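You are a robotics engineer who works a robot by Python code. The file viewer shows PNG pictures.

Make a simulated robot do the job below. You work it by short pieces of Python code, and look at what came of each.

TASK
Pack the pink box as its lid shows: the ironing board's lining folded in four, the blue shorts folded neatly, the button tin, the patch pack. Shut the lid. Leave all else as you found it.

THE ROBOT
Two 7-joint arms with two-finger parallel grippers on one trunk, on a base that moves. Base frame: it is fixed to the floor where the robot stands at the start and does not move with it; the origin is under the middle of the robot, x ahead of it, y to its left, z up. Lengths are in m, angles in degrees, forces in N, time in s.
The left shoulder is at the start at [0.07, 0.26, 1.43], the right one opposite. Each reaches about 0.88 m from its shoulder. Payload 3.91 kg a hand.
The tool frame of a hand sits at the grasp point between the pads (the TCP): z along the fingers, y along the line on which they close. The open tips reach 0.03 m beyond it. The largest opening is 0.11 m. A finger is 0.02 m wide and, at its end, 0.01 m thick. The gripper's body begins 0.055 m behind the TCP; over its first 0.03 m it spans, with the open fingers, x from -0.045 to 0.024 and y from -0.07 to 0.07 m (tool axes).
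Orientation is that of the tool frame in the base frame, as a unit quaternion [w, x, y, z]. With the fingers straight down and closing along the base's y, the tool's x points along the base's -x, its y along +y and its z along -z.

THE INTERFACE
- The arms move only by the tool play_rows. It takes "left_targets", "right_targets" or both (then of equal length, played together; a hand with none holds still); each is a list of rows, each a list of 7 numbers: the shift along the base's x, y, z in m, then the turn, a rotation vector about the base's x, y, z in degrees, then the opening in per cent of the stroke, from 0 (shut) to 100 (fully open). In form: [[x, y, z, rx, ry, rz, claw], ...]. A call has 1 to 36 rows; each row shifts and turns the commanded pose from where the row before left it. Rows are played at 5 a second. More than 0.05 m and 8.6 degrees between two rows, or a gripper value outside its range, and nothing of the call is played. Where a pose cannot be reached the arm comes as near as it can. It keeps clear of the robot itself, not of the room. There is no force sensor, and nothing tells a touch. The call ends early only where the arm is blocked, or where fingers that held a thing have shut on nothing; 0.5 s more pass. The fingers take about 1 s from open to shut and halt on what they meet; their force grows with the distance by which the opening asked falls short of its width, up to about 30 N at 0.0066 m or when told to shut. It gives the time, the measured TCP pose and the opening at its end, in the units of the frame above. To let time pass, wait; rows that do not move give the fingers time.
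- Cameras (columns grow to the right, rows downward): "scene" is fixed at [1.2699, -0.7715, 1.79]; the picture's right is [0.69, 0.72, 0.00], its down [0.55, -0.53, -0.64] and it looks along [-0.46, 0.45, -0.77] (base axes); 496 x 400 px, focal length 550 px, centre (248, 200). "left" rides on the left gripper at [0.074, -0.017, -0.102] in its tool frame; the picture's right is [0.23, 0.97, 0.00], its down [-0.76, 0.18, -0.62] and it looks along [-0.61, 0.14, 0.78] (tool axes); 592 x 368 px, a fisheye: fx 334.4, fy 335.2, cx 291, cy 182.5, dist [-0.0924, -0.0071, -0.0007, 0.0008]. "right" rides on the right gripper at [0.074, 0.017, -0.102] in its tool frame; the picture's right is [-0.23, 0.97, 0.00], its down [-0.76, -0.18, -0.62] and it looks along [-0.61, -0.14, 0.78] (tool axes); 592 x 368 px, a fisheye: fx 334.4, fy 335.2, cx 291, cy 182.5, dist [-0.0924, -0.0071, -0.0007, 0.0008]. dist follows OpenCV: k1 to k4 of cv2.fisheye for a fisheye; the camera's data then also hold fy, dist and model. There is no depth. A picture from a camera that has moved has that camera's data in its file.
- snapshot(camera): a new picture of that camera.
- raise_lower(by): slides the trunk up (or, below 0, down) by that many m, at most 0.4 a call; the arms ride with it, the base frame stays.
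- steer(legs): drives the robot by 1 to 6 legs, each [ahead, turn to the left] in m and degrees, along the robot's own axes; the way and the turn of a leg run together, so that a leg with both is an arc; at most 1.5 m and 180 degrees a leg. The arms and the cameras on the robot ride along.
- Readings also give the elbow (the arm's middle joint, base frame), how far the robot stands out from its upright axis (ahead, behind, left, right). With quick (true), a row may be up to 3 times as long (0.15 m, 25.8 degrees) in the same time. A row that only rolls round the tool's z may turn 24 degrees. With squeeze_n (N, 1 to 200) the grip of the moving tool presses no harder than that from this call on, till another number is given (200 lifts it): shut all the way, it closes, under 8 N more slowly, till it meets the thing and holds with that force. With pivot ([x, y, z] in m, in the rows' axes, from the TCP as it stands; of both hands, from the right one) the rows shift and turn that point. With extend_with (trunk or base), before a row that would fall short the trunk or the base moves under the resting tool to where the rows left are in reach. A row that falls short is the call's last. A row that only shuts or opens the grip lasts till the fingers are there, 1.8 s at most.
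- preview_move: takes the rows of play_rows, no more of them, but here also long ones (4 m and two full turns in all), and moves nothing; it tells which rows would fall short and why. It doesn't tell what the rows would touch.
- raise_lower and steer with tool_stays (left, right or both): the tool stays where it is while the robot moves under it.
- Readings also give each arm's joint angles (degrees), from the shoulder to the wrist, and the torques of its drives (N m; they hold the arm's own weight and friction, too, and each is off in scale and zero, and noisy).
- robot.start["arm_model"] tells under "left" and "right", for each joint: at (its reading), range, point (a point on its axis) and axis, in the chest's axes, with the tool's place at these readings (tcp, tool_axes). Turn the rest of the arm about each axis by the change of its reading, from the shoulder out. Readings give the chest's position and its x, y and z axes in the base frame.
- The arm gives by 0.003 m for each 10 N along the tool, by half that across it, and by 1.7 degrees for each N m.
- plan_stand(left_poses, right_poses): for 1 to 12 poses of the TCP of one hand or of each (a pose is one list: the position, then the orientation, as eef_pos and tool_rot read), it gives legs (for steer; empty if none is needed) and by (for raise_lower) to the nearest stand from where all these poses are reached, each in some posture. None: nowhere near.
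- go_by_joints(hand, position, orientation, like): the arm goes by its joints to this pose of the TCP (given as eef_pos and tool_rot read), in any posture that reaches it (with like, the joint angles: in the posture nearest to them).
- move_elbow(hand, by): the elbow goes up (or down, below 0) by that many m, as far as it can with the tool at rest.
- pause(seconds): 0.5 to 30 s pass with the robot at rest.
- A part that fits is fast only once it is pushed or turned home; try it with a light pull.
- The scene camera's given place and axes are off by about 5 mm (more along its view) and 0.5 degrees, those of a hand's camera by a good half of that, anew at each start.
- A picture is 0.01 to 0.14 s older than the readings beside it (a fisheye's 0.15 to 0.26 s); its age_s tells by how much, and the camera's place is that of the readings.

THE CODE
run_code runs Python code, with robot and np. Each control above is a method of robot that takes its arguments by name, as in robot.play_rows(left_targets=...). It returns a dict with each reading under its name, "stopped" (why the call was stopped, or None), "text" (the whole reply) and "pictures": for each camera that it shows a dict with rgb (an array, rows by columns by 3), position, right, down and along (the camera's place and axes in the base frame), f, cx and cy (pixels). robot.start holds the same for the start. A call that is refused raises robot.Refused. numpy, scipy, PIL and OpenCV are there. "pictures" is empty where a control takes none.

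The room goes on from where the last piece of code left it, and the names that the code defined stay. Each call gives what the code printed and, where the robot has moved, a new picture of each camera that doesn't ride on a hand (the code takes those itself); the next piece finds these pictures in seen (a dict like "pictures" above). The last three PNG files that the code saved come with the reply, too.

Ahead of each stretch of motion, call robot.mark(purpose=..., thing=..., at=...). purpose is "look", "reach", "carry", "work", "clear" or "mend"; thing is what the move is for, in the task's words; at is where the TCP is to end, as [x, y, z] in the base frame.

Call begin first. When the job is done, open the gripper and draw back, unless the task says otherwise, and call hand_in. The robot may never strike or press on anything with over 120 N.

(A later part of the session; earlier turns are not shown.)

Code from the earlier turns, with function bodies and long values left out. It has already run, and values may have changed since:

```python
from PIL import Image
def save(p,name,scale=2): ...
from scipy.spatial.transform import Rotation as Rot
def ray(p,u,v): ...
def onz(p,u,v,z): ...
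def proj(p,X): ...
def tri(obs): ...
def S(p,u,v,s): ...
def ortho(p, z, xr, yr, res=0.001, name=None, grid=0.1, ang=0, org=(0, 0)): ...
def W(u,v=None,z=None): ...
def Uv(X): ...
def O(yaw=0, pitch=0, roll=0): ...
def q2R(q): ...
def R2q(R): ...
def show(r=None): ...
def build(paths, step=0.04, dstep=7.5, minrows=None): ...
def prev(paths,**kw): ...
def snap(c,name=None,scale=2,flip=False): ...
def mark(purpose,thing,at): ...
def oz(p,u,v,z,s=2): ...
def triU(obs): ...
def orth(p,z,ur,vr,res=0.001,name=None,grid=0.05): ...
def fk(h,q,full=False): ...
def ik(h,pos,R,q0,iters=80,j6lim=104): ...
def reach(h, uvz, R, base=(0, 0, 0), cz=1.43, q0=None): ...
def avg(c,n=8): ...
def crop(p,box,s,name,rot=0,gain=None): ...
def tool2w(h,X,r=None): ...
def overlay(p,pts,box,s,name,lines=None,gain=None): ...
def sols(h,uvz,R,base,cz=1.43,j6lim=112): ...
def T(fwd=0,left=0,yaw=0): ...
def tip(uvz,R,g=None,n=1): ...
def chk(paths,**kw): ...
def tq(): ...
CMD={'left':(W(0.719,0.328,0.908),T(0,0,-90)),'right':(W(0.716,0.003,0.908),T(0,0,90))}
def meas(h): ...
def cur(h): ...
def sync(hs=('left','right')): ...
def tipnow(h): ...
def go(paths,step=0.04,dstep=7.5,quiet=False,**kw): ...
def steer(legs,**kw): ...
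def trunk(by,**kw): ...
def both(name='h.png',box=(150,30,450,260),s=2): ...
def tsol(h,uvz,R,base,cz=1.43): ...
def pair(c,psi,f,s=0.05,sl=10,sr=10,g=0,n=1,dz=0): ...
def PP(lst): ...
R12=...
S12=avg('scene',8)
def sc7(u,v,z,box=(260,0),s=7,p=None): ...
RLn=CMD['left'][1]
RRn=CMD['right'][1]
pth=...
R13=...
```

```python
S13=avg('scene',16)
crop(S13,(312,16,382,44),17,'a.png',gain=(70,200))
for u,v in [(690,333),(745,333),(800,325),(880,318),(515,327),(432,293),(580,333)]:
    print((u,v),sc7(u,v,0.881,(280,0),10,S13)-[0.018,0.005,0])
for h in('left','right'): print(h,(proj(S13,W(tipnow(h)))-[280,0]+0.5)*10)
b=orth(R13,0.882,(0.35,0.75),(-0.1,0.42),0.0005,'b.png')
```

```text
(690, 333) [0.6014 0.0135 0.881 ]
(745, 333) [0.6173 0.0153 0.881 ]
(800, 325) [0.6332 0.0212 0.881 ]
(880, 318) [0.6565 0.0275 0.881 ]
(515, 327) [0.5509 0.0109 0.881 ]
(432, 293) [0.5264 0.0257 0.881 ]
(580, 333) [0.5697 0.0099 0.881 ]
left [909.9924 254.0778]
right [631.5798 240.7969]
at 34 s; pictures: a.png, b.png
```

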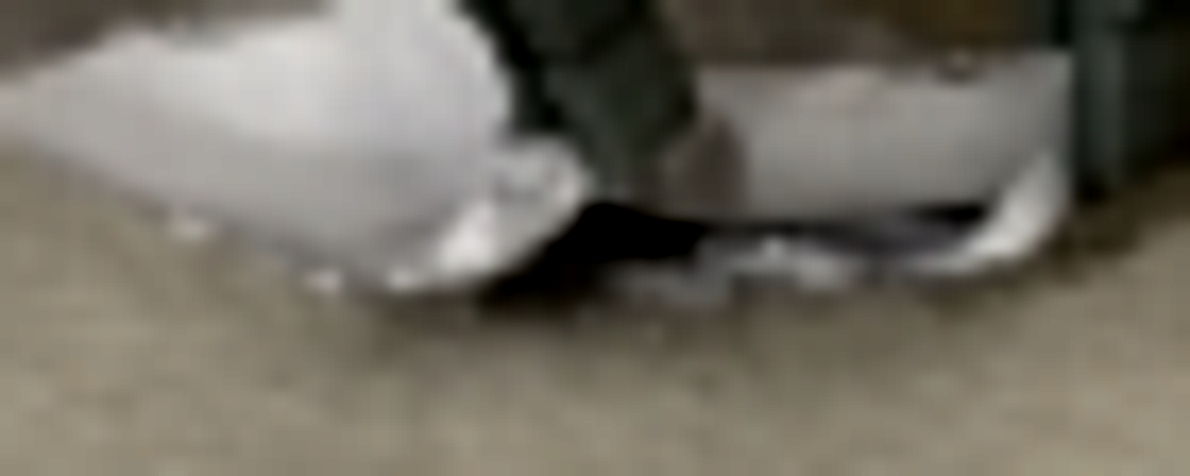

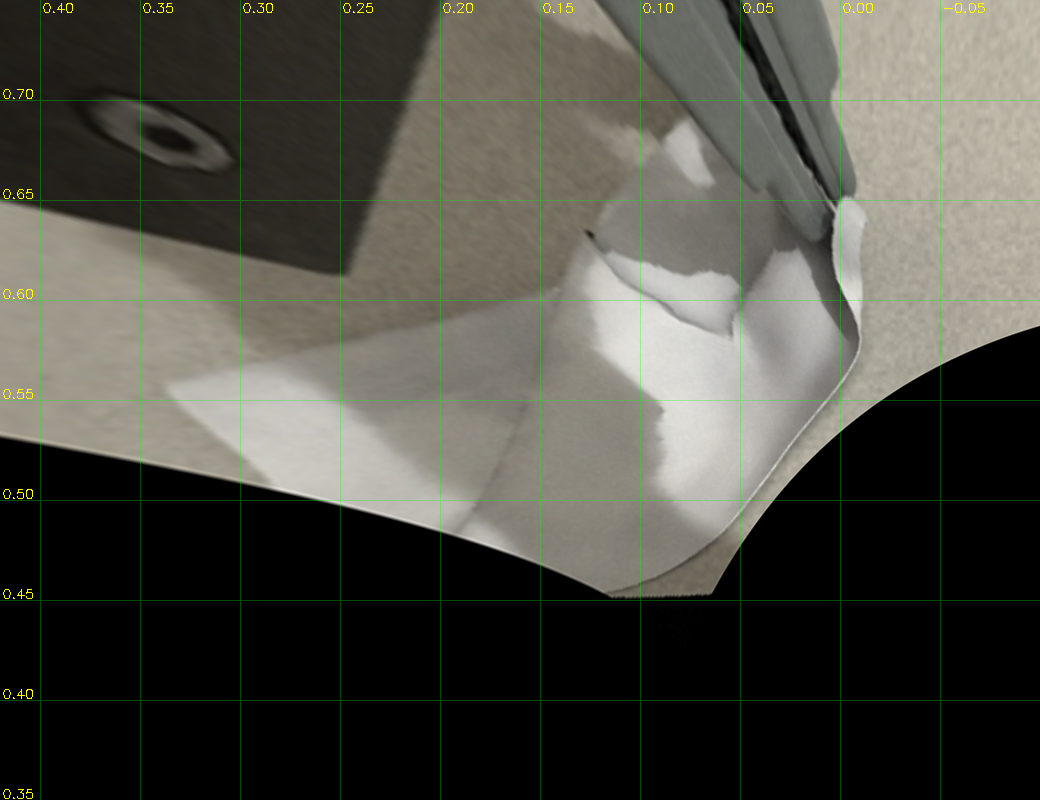

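```python
base=(0.127,0.016,45)
tsol('right',(0.555,0.31,0.878),T(-3,0,180),base)
tsol('left',(0.455,0.29,0.878),T(3,0,0),base)
def pre(uvz,R,dh,c=(0.127,0.016)):
    Rz=Rot.from_euler('z',-dh,degrees=True); c=np.array([*c,0])
    return c+Rz.apply(np.array(uvz)-c),Rz*R
pl,Rl=pre((0.42,0.29,0.96),T(15,0,0),67); pr,Rr=pre((0.56,0.27,0.96),T(0,12,165),67)
print(pl,pr)
pth={'left':[(None,None,25,1),tip((0.68,0.035,0.95),CMD['left'][1],36,2),tip((0.60,-0.03,0.965),T(14,-8,-100),36),tip(pl,Rl,40)],
     'right':[(None,None,25,1),tip((0.575,-0.045,0.97),CMD['right'][1],36,2),tip((0.54,-0.17,0.965),T(20,8,75),36),tip(pr,Rr,40)]}
chk(pth)
```

```text
right (0.555, 0.31, 0.878) 8
     ([23, -11, 0, 70, -54, -99, -76], [0.43, 0.06, 1.1])
     ([29, -10, 2, 60, -81, -97, -51], [0.46, 0.07, 1.12])
     ([57, 9, -79, 62, -77, -28, 0], [0.61, 0.08, 1.23])
left (0.455, 0.29, 0.878) 8
     ([13, -12, -36, 82, -10, -96, 2], [0.14, 0.26, 1.08])
     ([13, -11, -37, 82, -4, -96, -3], [0.13, 0.26, 1.08])
     ([17, -15, -23, 75, -60, -97, 41], [0.16, 0.27, 1.09])
[ 0.4937 -0.1466  0.96  ] [ 0.53   -0.2833  0.96  ]
14 rows: every row is in reach
at 34 s; pictures: scene
```

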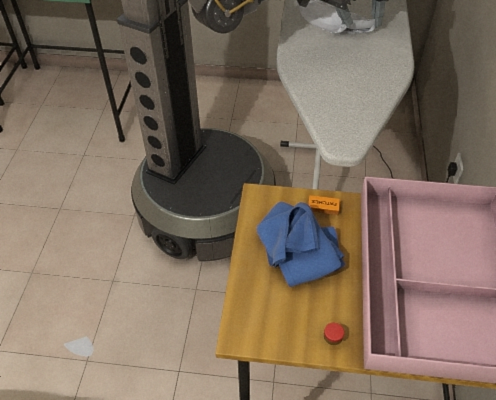

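```python
mark('mend',"the ironing board's lining",(0.42,0.29,0.99))
go(pth)
steer([[0,67]])
L14=snap('left','left.png'); R14=snap('right','right.png'); S14=snap('scene')
a=orth(L14,0.882,(0.38,0.75),(-0.08,0.42),0.0008); b=orth(R14,0.882,(0.38,0.75),(-0.08,0.42),0.0008)
Image.fromarray(np.hstack([a,b])).save('a.png')
```

```text
t 40.0 stopped None base [0.1268 0.0162] -21.8 chest z 1.4304
  left UVz [ 0.4912 -0.1392  0.989 ] ypr [-66.9  14.9  -0. ] w 0.0425 j [68.6, 4.9, -102.5, 104.8, -71.3, -36.2, 140.0] elb [0.616 0.103 1.286]
  right UVz [ 0.5237 -0.2855  0.9905] ypr [ 98.4   3.3 -11.7] w 0.0437 j [72.4, 25.7, -101.6, 102.0, -62.6, -25.1, 41.1] elb [ 0.3588 -0.5045  1.318 ]
  tips [ 0.4942 -0.1463  0.96  ] [ 0.5295 -0.2829  0.9612] meas-cmd [array([0.6, 0.3, 0. ]), array([-0.5,  0.3,  1.2])]
t 43.4 stopped None base [0.1265 0.0122] 44.9 chest z 1.4304
  left UVz [0.4129 0.2865 0.9894] ypr [-0.3 14.9  0. ] w 0.0425 j [68.6, 4.9, -102.5, 105.0, -71.3, -36.2, 140.0] elb [0.2392 0.4978 1.286 ]
  right UVz [0.5601 0.2589 0.9903] ypr [165.    3.3 -11.7] w 0.0437 j [72.4, 25.6, -101.6, 101.9, -62.7, -25.1, 41.2] elb [0.6949 0.0209 1.317 ]
at 43 s; pictures: scene, left.png, right.png, a.png
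```

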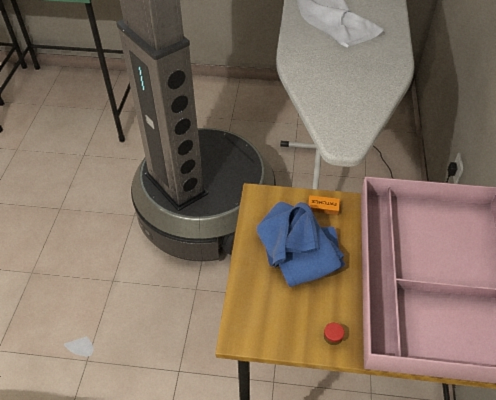

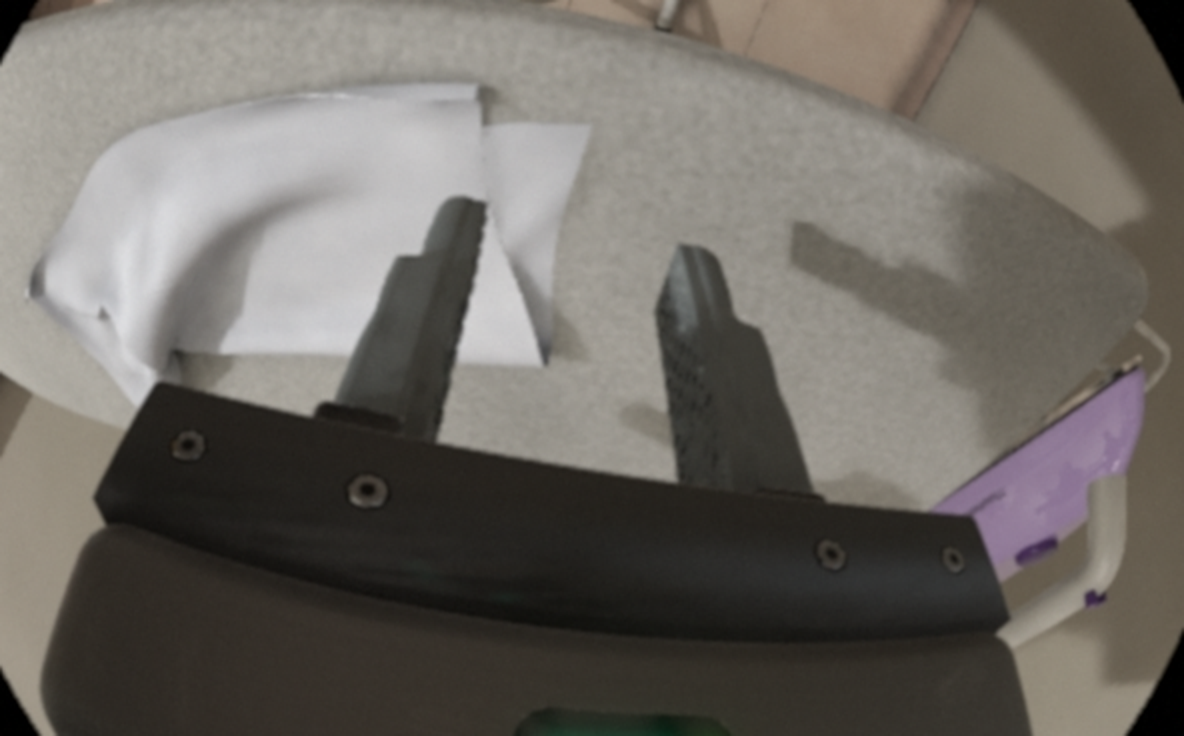

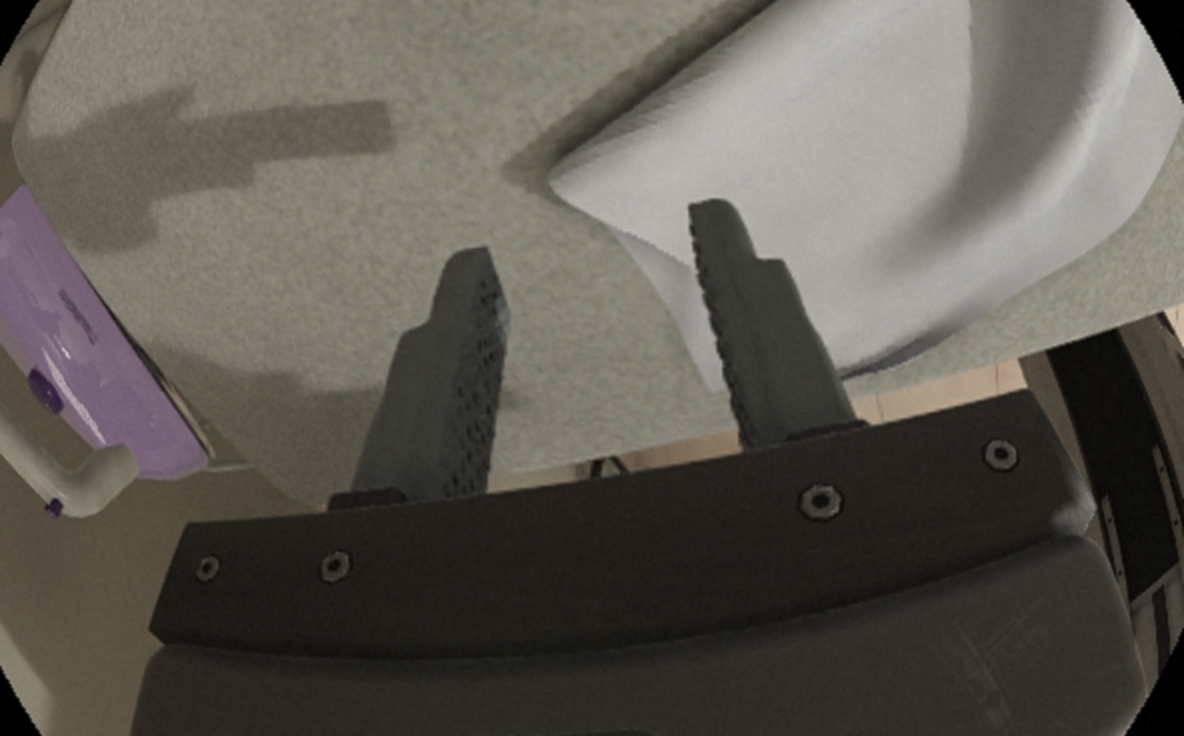

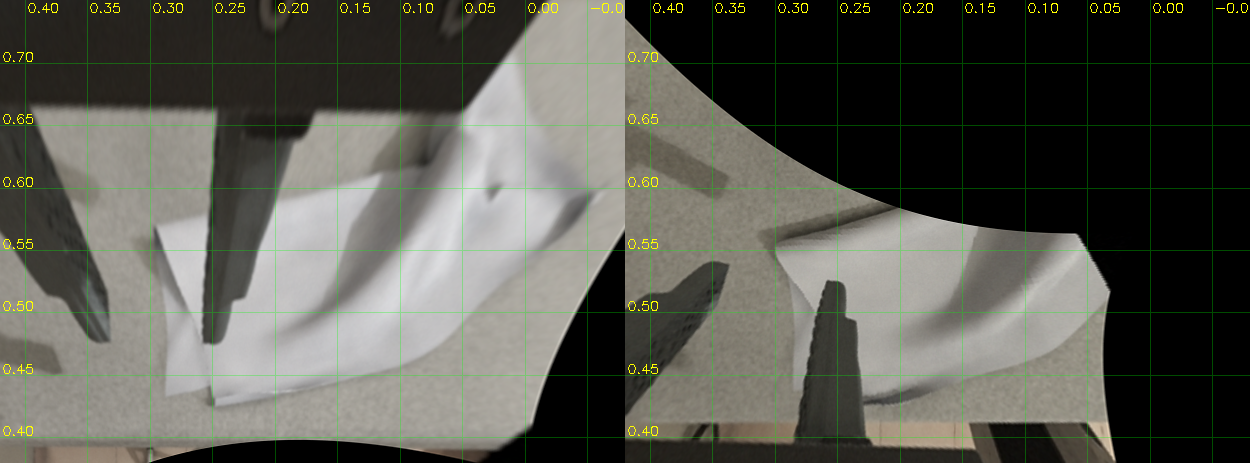

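```python
for fr in (-14,-18,-22):
    RLg,RRg=T(1,0,0),T(fr,0,180)
    pth={'left':[tip((0.447,0.263,0.905),RLg,68),tip((0.447,0.263,0.8785),RLg,68,2)],
         'right':[tip((0.545,0.288,0.91),RRg,36),tip((0.545,0.288,0.8785+0.01*np.sin(np.radians(-fr))),RRg,36,2)]}
    test={'left':pth['left']+[tip((0.453,0.283,0.8785),RLg,36)],'right':pth['right']+[(None,None,None)]}
    if chk(test):
        mark('reach',"the ironing board's lining",(0.447,0.263,0.909))
        go(pth); tq()
        L15=snap('left','left.png'); R15=snap('right','right.png')
        break
```

```text
7 rows: every row is in reach
t 45.0 stopped None base [0.1265 0.0122] 44.9 chest z 1.431
  left UVz [0.4461 0.263  0.9106] ypr [-0.4  0.8 -0.1] w 0.0744 j [63.9, -8.9, -107.8, 73.1, -68.8, -21.3, 126.6] elb [0.2866 0.417  1.26  ]
  right UVz [0.5517 0.2884 0.9124] ypr [179.9  13.9   0. ] w 0.0407 j [68.0, 13.0, -105.8, 68.3, -60.4, 1.2, 10.1] elb [0.6441 0.0836 1.282 ]
  tips [0.4465 0.263  0.8806] [0.5445 0.2884 0.8833] meas-cmd [array([-0.4, -0. ,  2.1]), array([-0.5,  0.4,  2.4])]
 tq [15.15, -3.07, 4.95, 1.8, 0.27, -0.09, 0.21] [21.69, -1.67, 4.01, 1.99, -0.07, -0.01, -0.04]  tips [0.4465 0.263  0.8806] [0.5445 0.2884 0.8833]
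at 45 s; pictures: scene, left.png, right.png
```

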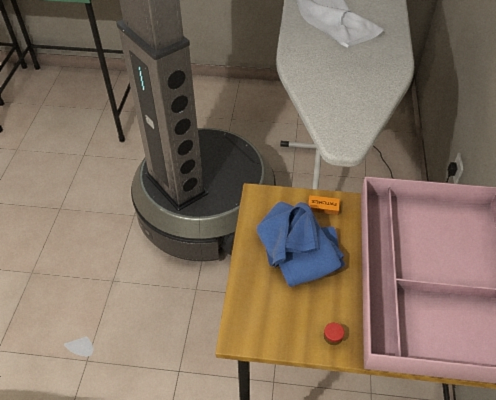

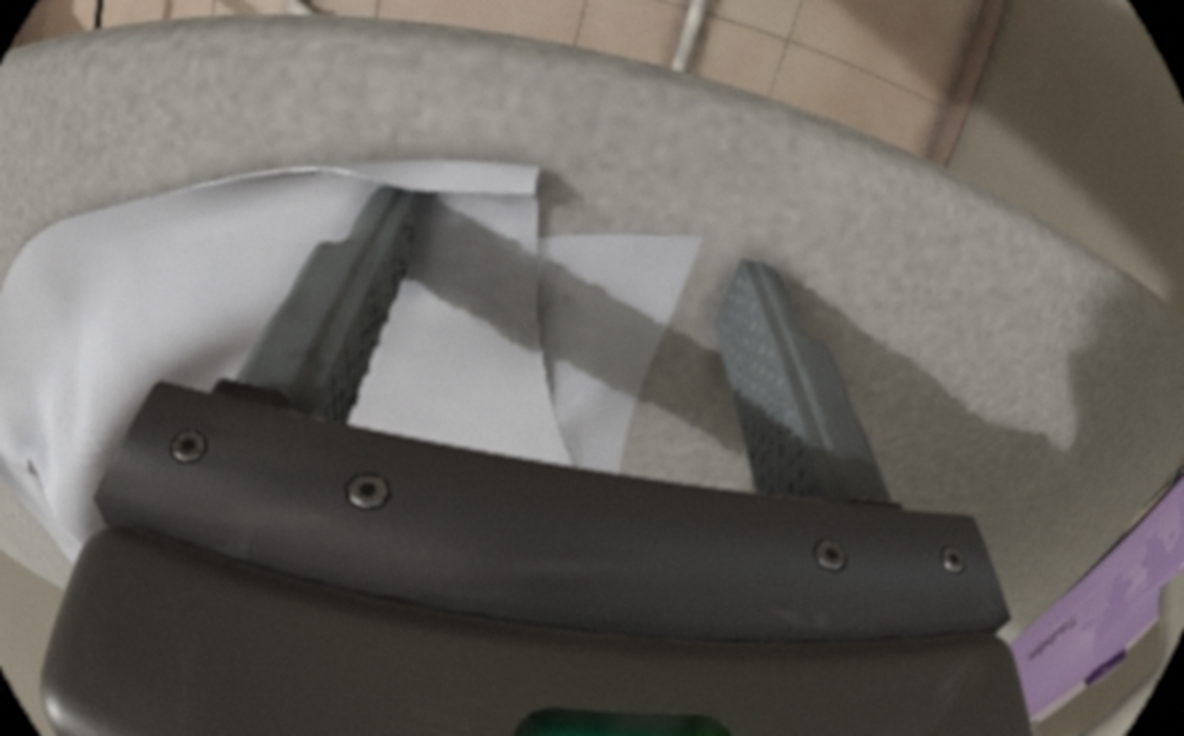

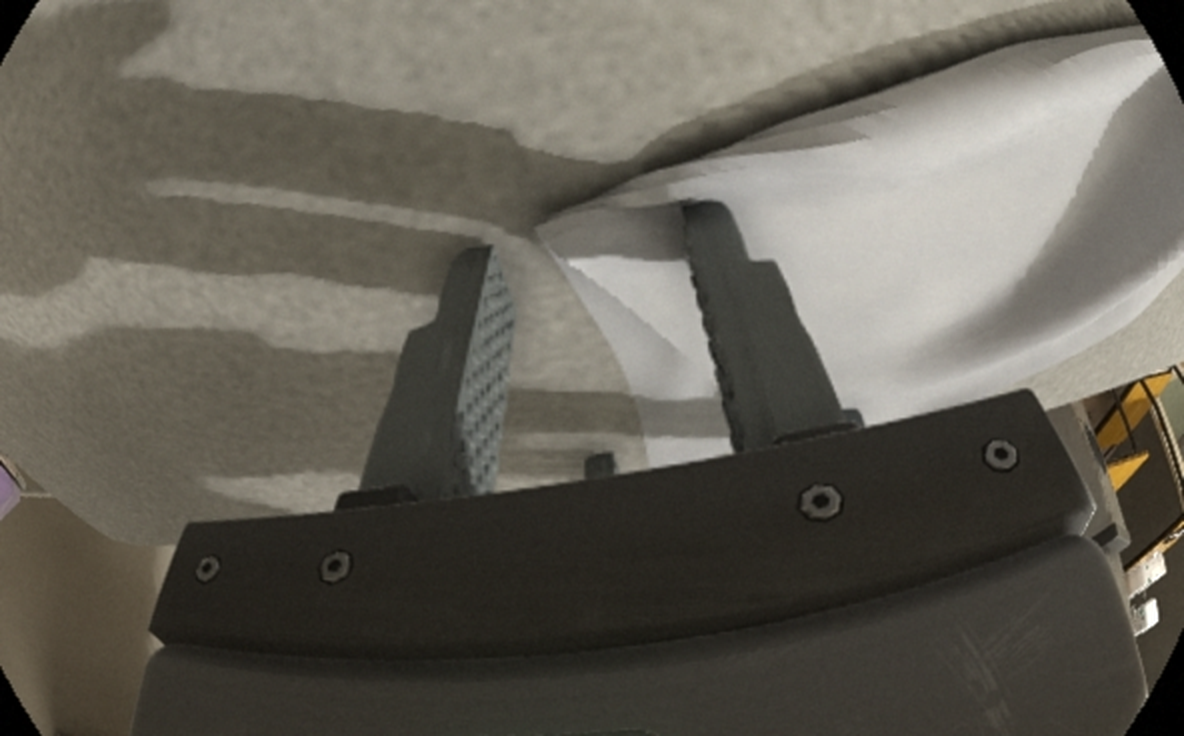

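```python
mark('work',"the ironing board's lining",(0.452,0.282,0.909))
go({'left':[tip((0.452,0.282,0.879),RLg,36,4)]}); tq()
L16=snap('left','left.png')
```

```text
t 46.5 stopped None base [0.1265 0.0122] 44.9 chest z 1.4307
  left UVz [0.451  0.2809 0.9106] ypr [-0.2  1.  -0.2] w 0.0385 j [64.5, -7.4, -107.4, 72.0, -67.9, -20.2, 124.0] elb [0.2828 0.4266 1.262 ]
  right UVz [0.5518 0.2883 0.9124] ypr [179.9  13.9   0. ] w 0.0407 j [68.0, 13.0, -105.8, 68.4, -60.4, 1.2, 10.2] elb [0.6448 0.0844 1.282 ]
  tips [0.4516 0.2807 0.8806] [0.5446 0.2883 0.8833] meas-cmd [array([-0.4, -1.1,  1.6]), array([-0.4,  0.3,  2.4])]
 tq [17.29, -1.47, 4.19, 1.18, -0.18, -0.86, 0.27] [21.25, -0.83, 4.04, 1.55, -0.09, -0.07, -0.08]  tips [0.4516 0.2807 0.8806] [0.5446 0.2883 0.8833]
at 47 s; pictures: scene, left.png
```

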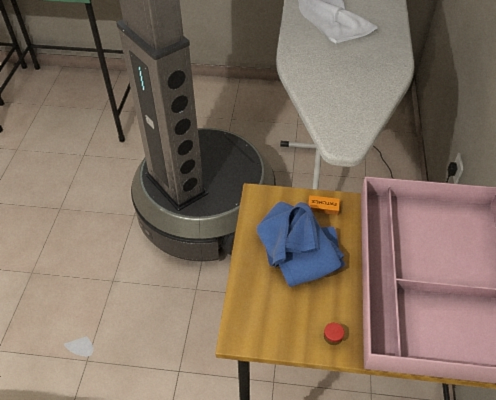

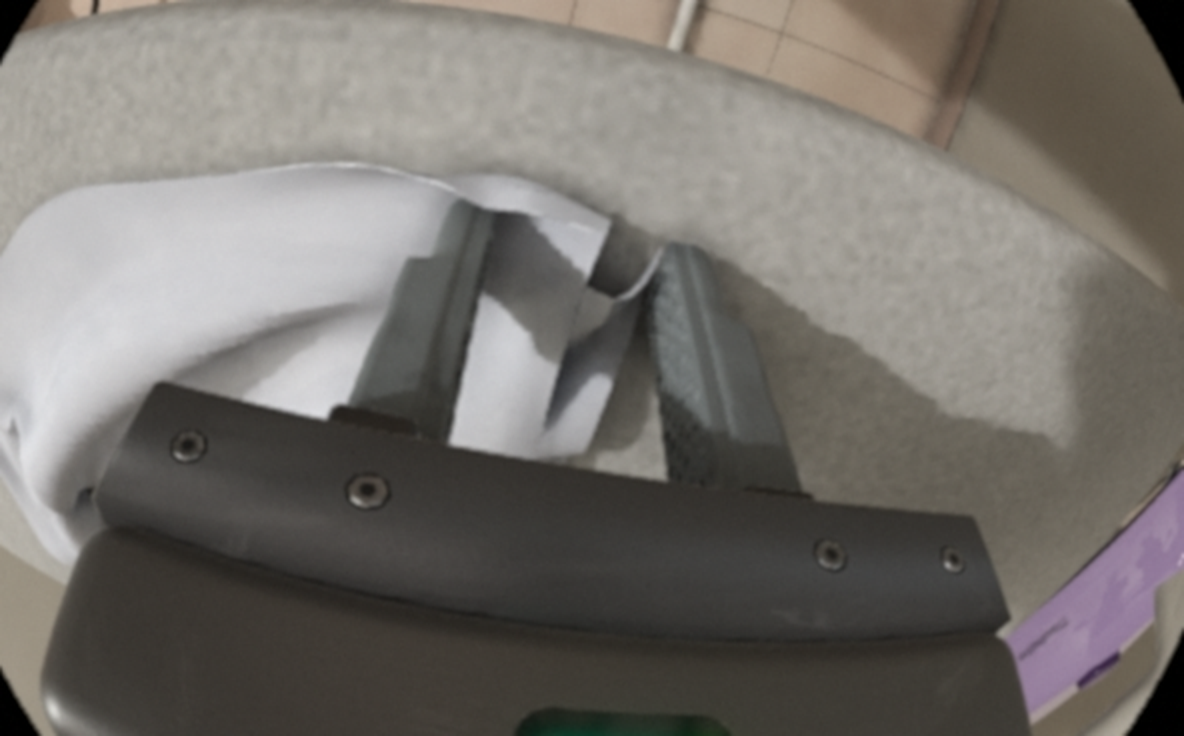

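```python
RLt=T(18,0,0)
pth={'left':[tip((0.452,0.285,0.889),RLg,42,1),tip((0.445,0.306,0.897),RLt,80,3)]}
if chk(pth):
    mark('mend',"the ironing board's lining",(0.436,0.306,0.925))
    go(pth)
    L17=snap('left','left.png')
    orth(L17,0.881,(0.40,0.56),(0.15,0.38),0.00025,'a.png',grid=0.02)
```

```text
4 rows: every row is in reach
t 48.1 stopped None base [0.1265 0.0122] 44.9 chest z 1.43
  left UVz [0.4349 0.3062 0.9261] ypr [-0.2 17.9 -0.1] w 0.0877 j [64.9, 6.4, -109.0, 93.5, -52.7, -37.1, 122.4] elb [0.2237 0.4963 1.26  ]
  right UVz [0.5519 0.2885 0.9124] ypr [179.9  13.9   0. ] w 0.0411 j [68.1, 13.0, -105.8, 68.5, -60.5, 1.2, 10.3] elb [0.6448 0.0844 1.282 ]
  tips [0.4441 0.3061 0.8976] [0.5447 0.2886 0.8833] meas-cmd [array([-0.9,  0.2,  0.6]), array([-0.4,  0.5,  2.4])]
at 48 s; pictures: scene, left.png, a.png
```

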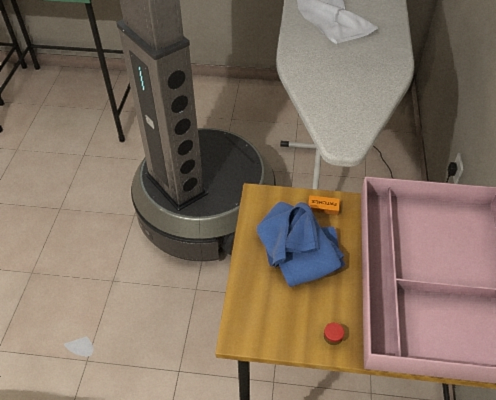

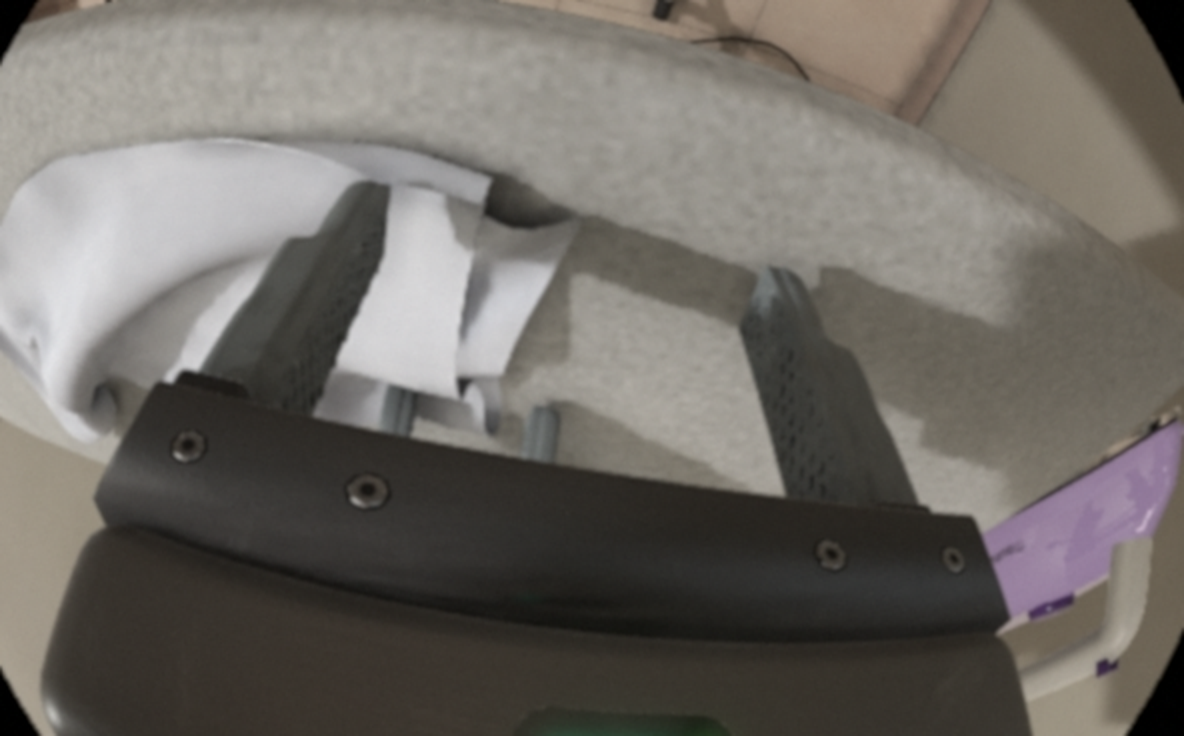

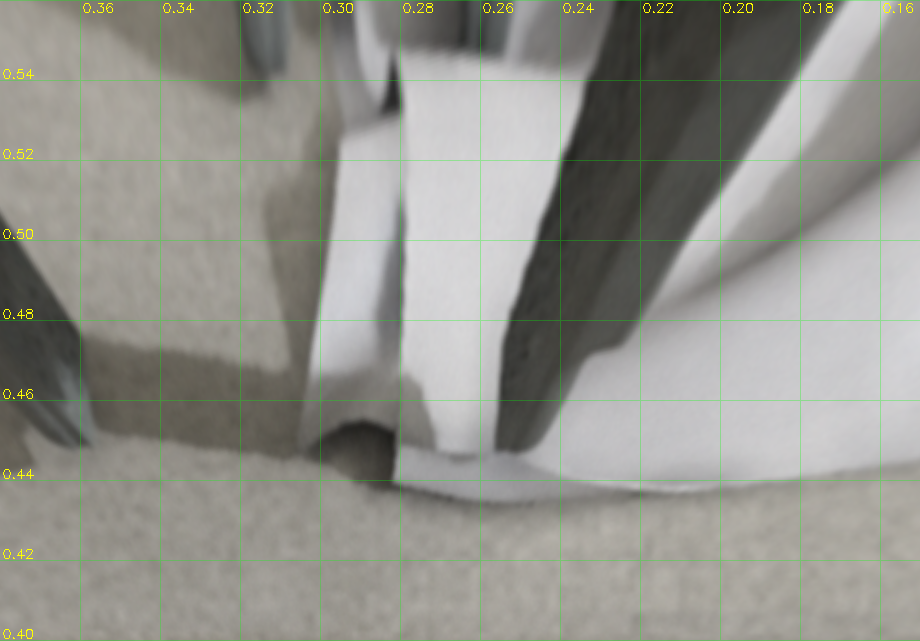

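```python
pth={'left':[tip((0.448,0.304,0.8815),RLt,80,2),tip((0.448,0.335,0.8815),RLt,80,4)]}
if chk(pth):
    mark('mend',"the ironing board's lining",(0.439,0.335,0.91))
    go(pth)
    L18=snap('left','left.png')
    orth(L18,0.881,(0.40,0.56),(0.15,0.38),0.00025,'a.png',grid=0.02)
```

```text
6 rows: every row is in reach
t 49.7 stopped None base [0.1265 0.0122] 44.9 chest z 1.4301
  left UVz [0.4383 0.3334 0.9117] ypr [ 0.1 18.  -0.9] w 0.0881 j [64.2, 9.0, -109.2, 89.6, -48.0, -33.7, 115.3] elb [0.2092 0.507  1.256 ]
  right UVz [0.5517 0.2884 0.9124] ypr [179.9  13.9   0. ] w 0.0407 j [68.0, 13.0, -105.8, 68.5, -60.5, 1.1, 10.3] elb [0.6455 0.0837 1.282 ]
  tips [0.4476 0.333  0.8832] [0.5445 0.2884 0.8833] meas-cmd [array([-0.4, -1.6,  1.7]), array([-0.5,  0.4,  2.4])]
at 50 s; pictures: scene, left.png, a.png
```

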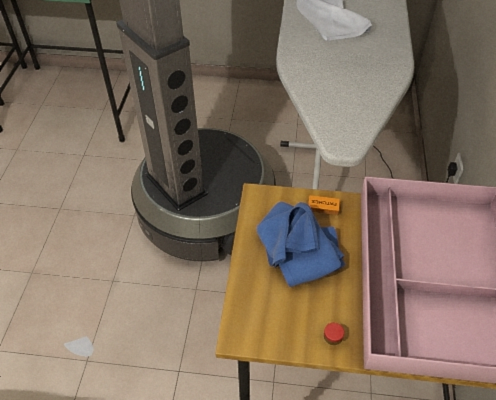

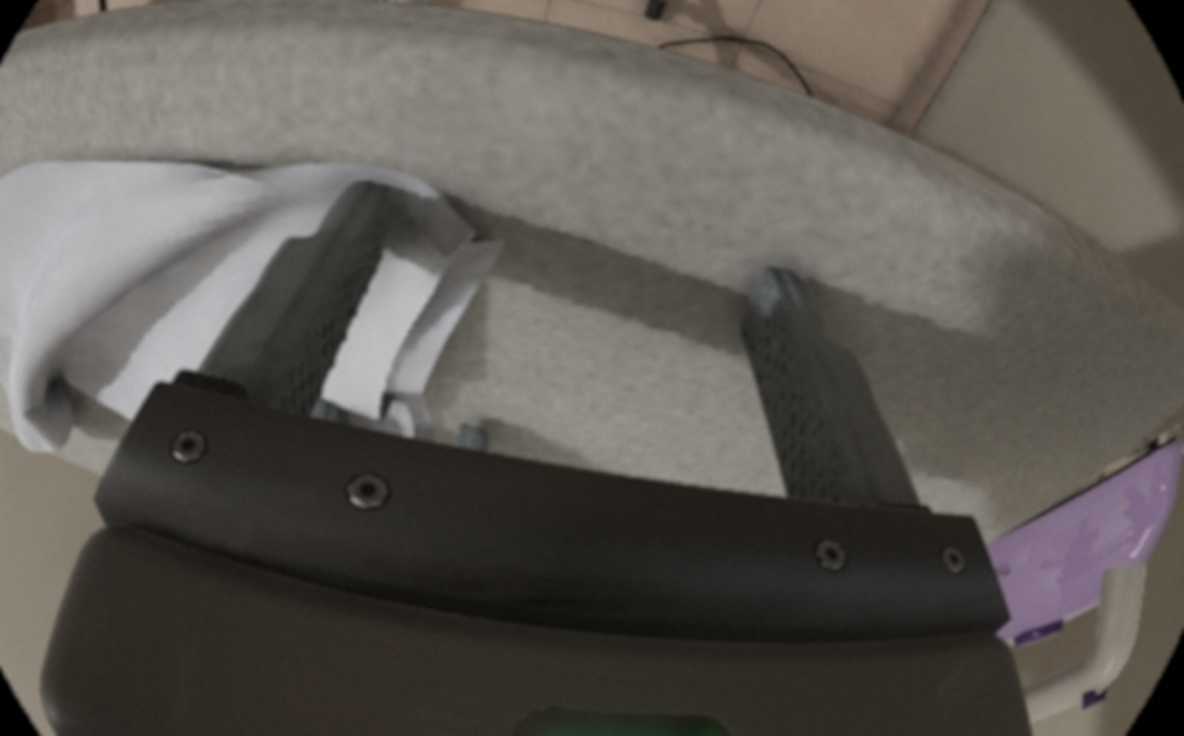

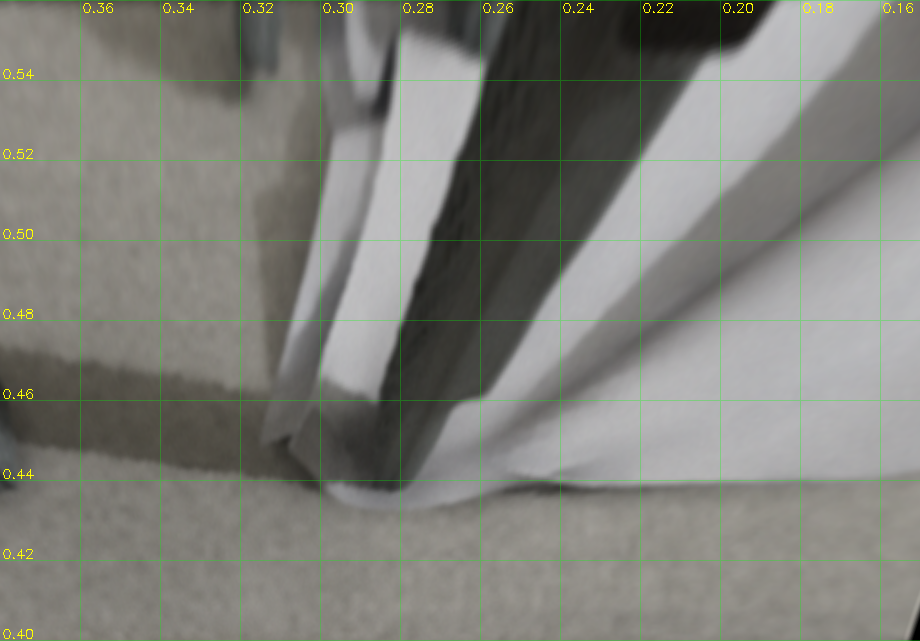

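```python
RLg=T(1,0,0)
for fr in (-14,-18,-22):
    RRg=T(fr,0,180); zr=0.8785+0.01*np.sin(np.radians(-fr))
    pth={'left':[tip((0.448,0.333,0.892),RLt,76,1),tip((0.459,0.303,0.896),RLg,40,3),tip((0.459,0.303,0.878),RLg,40,2),(None,None,40,1),(None,None,0,1)],
         'right':[(None,None,36,1),tip((0.545,0.288,zr),RRg,36,3),(None,None,36,1),(None,None,36,1),(None,None,0,1)]}
    if chk(pth):
        mark('reach',"the ironing board's lining",(0.459,0.303,0.908))
        go(pth); tq()
        L19=snap('left','left.png'); R19=snap('right','right.png')
        break
```

```text
8 rows: every row is in reach
t 52.0 stopped None base [0.1264 0.0121] 44.9 chest z 1.4305
  left UVz [0.4582 0.3017 0.9111] ypr [-0.2  1.  -0.3] w 0.0022 j [65.7, -6.5, -108.0, 69.5, -66.4, -17.5, 120.9] elb [0.2822 0.4337 1.269 ]
  right UVz [0.5513 0.2872 0.9129] ypr [179.9  13.7   0.2] w 0.0019 j [68.0, 12.9, -105.8, 68.3, -60.7, 1.3, 10.2] elb [0.6448 0.0844 1.282 ]
  tips [0.4587 0.3015 0.8811] [0.5442 0.2871 0.8838] meas-cmd [array([-0.3, -1.3,  3.1]), array([-1. , -0.8,  2.9])]
 tq [16.63, -0.48, 3.33, 0.58, -0.74, -0.98, 0.29] [22.44, -0.54, 4.47, 1.05, 0.45, -0.52, -0.08]  tips [0.4587 0.3015 0.8811] [0.5442 0.2871 0.8838]
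at 52 s; pictures: scene, left.png, right.png
```

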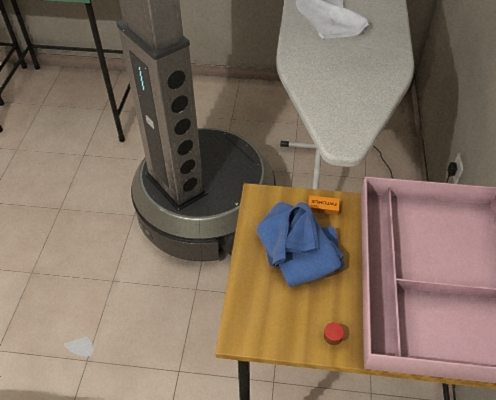

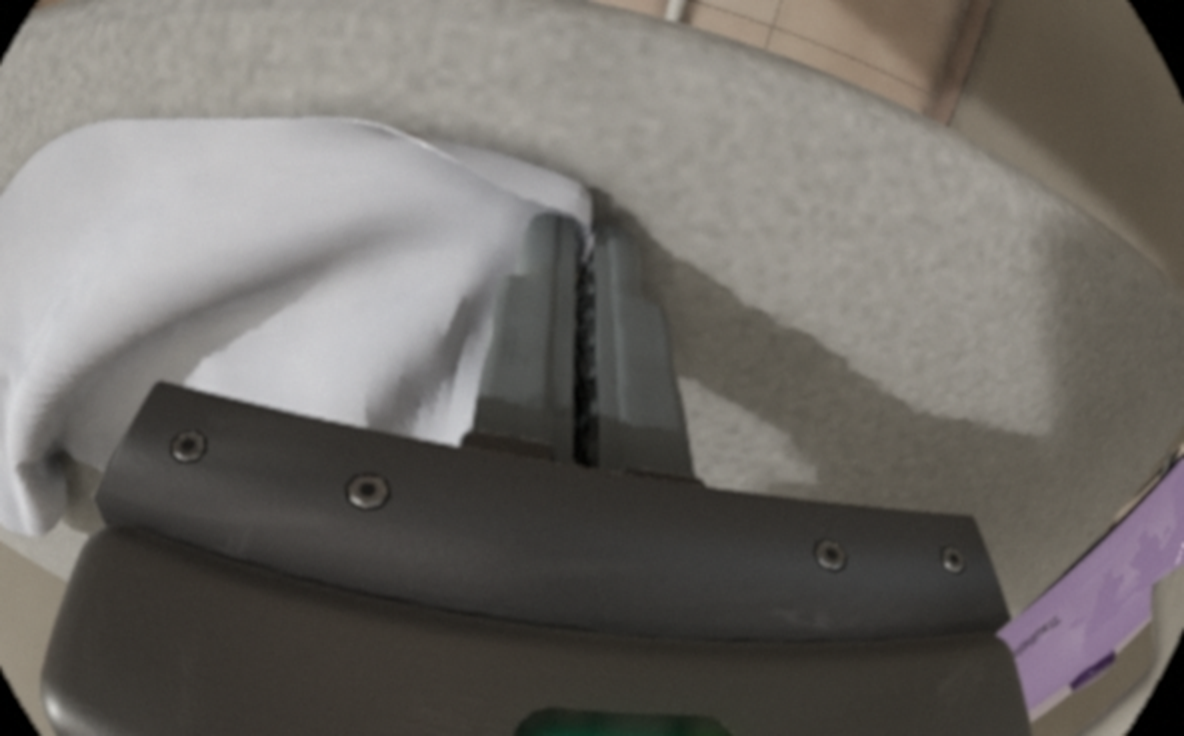

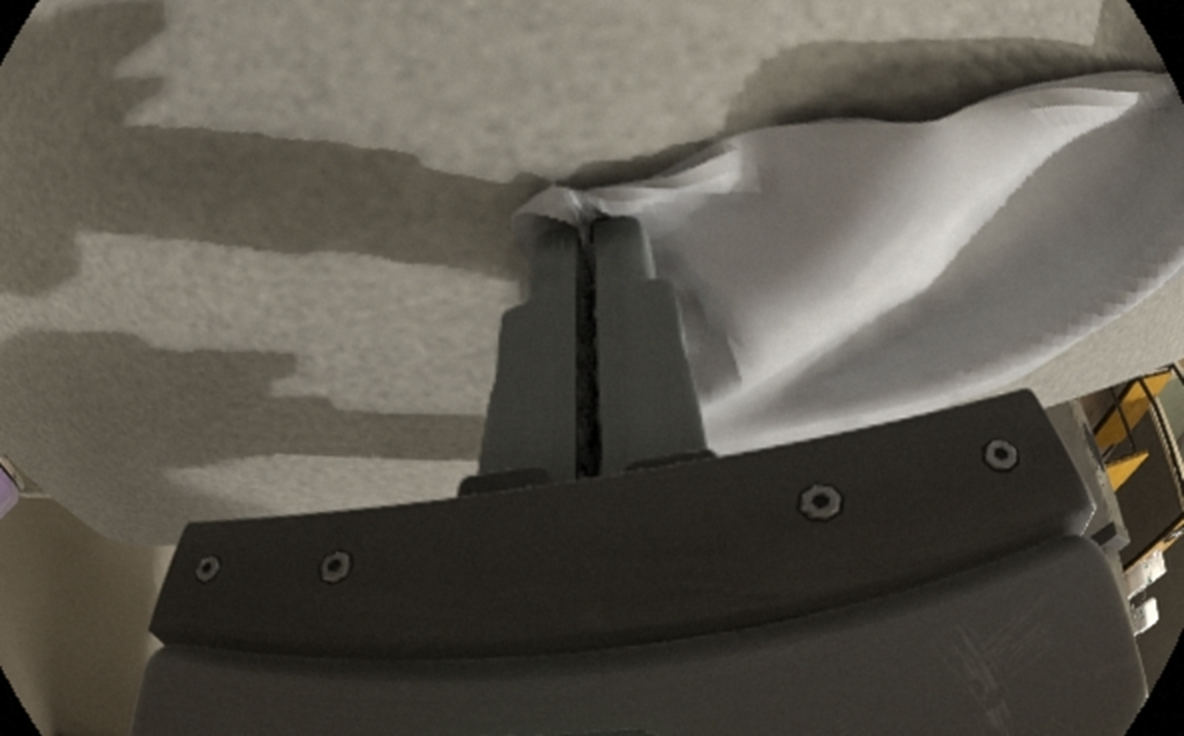

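```python
for far in (0,0.04):
    w=[pair((0.502,0.295,0.92),80,2,0.046,4,14),pair((0.51,0.31,0.985),62,16,0.048,12,12),pair((0.525,0.35+far/2,1.07),48,34,0.048,12,12),pair((0.55+far,0.41+far,1.18),45,54,0.048,12,12),pair((0.575+far,0.46+far,1.29),45,70,0.048,12,12)]
    if chk(PP(w)):
        mark('carry',"the ironing board's lining",(0.46,0.32,1.01))
        go(PP(w[:2]))
        L20=snap('left','left.png'); R20=snap('right','right.png')
        break
```

```text
16 rows: every row is in reach
t 54.3 stopped None base [0.1265 0.0122] 44.9 chest z 1.4297
  left UVz [0.4576 0.3286 1.0128] ypr [-31.2  11.3  16. ] w 0.0022 j [78.8, 0.4, -110.5, 99.9, -67.0, -33.6, 112.6] elb [0.2733 0.4903 1.346 ]
  right UVz [0.5531 0.2781 1.0137] ypr [155.   11.3 -16.4] w 0.0019 j [70.4, 28.9, -95.8, 105.2, -59.0, -26.4, 48.7] elb [ 0.7018 -0.0004  1.311 ]
  tips [0.4667 0.3328 0.9845] [0.5515 0.2881 0.9855] meas-cmd [array([-0.7,  0.3, -0.4]), array([-1. ,  0.7,  0.5])]
at 54 s; pictures: scene, left.png, right.png
```

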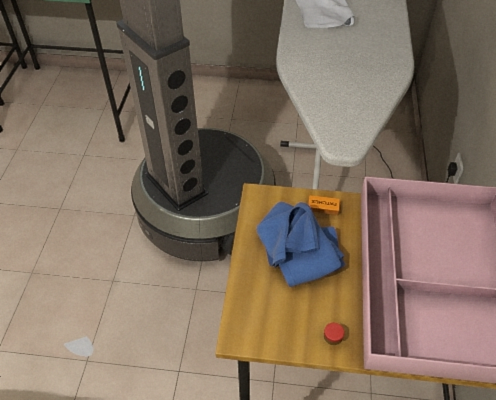

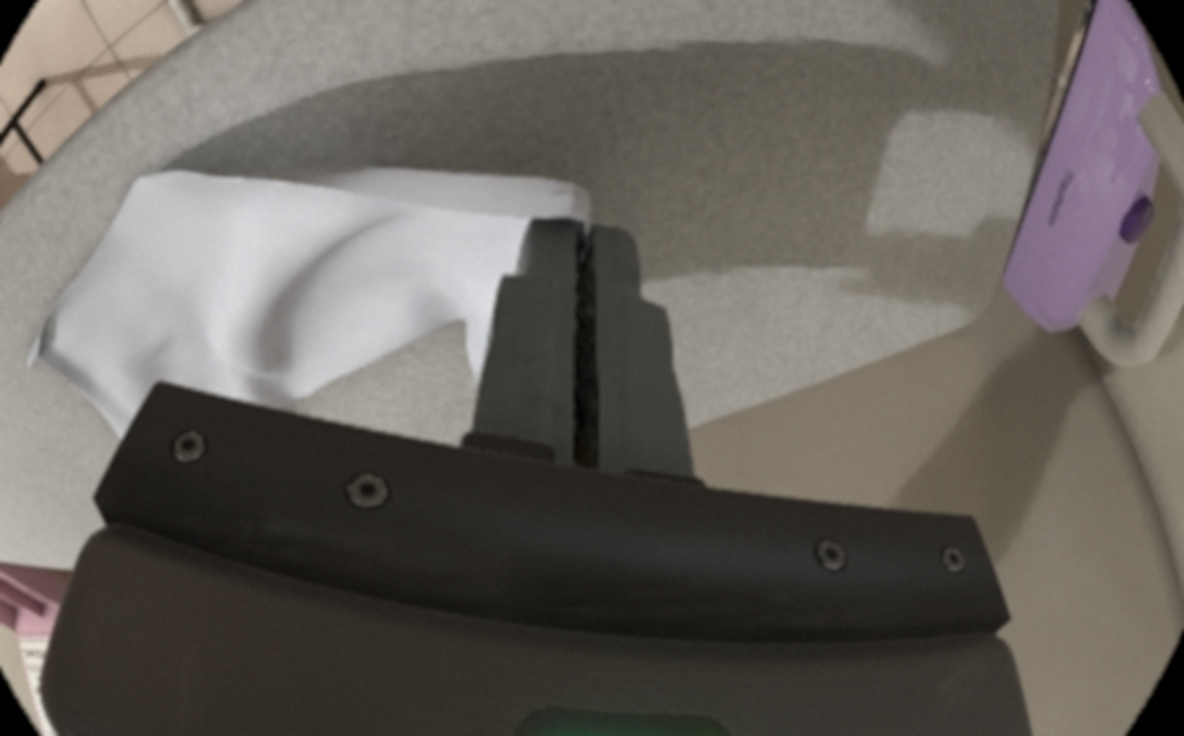

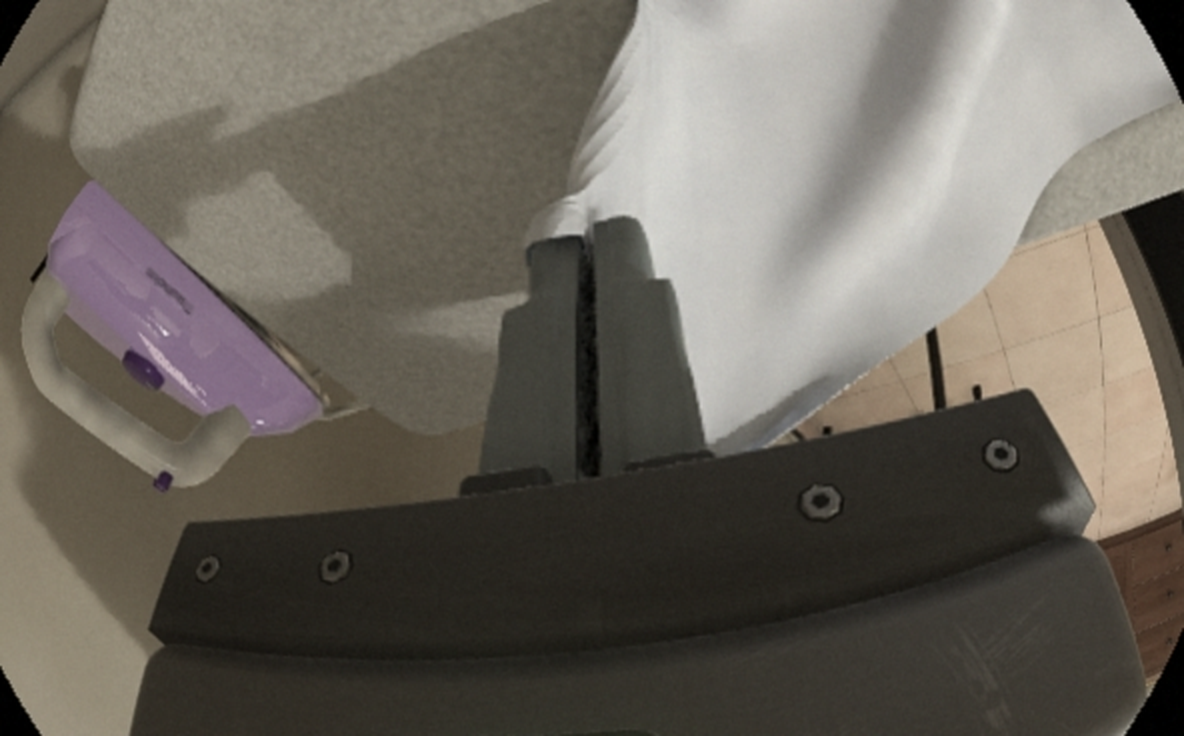

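```python
mark('carry',"the ironing board's lining",(0.52,0.47,1.30))
go(PP(w[2:]))
L21=snap('left','left.png'); R21=snap('right','right.png')
for c in[(0.07,-0.62,1.29),(0.07,-0.62,0.93),(0.57,-0.43,1.29),(0.57,-0.43,0.93),(0.78,-0.86,1.29),(0.78,-0.86,0.93)]: print(c,proj(S14,W(c)))
```

```text
t 57.0 stopped None base [0.1265 0.0122] 44.9 chest z 1.4303
  left UVz [0.5167 0.4792 1.3   ] ypr [-56.4   3.9  70.6] w 0.0022 j [109.2, 10.2, -114.9, 118.3, -68.4, -63.5, 100.3] elb [0.2205 0.5301 1.542 ]
  right UVz [0.5936 0.4028 1.2998] ypr [146.1   4.1 -70.4] w 0.0019 j [107.5, 10.7, -112.4, 117.9, -71.2, -63.7, 100.5] elb [0.6476 0.1067 1.533 ]
  tips [0.5407 0.4943 1.29  ] [0.6087 0.4266 1.2898] meas-cmd [array([-0.4,  0.3, -0. ]), array([-0.3,  0.6, -0.2])]
(0.07, -0.62, 1.29) [52.1312 13.4573]
(0.07, -0.62, 0.93) [ 97.4967 163.6805]
(0.57, -0.43, 1.29) [353.7721 -26.3923]
(0.57, -0.43, 0.93) [330.9124 122.3966]
(0.78, -0.86, 1.29) [521.2251 148.3917]
(0.78, -0.86, 0.93) [444.7763 292.1158]
at 57 s; pictures: scene, left.png, right.png
```

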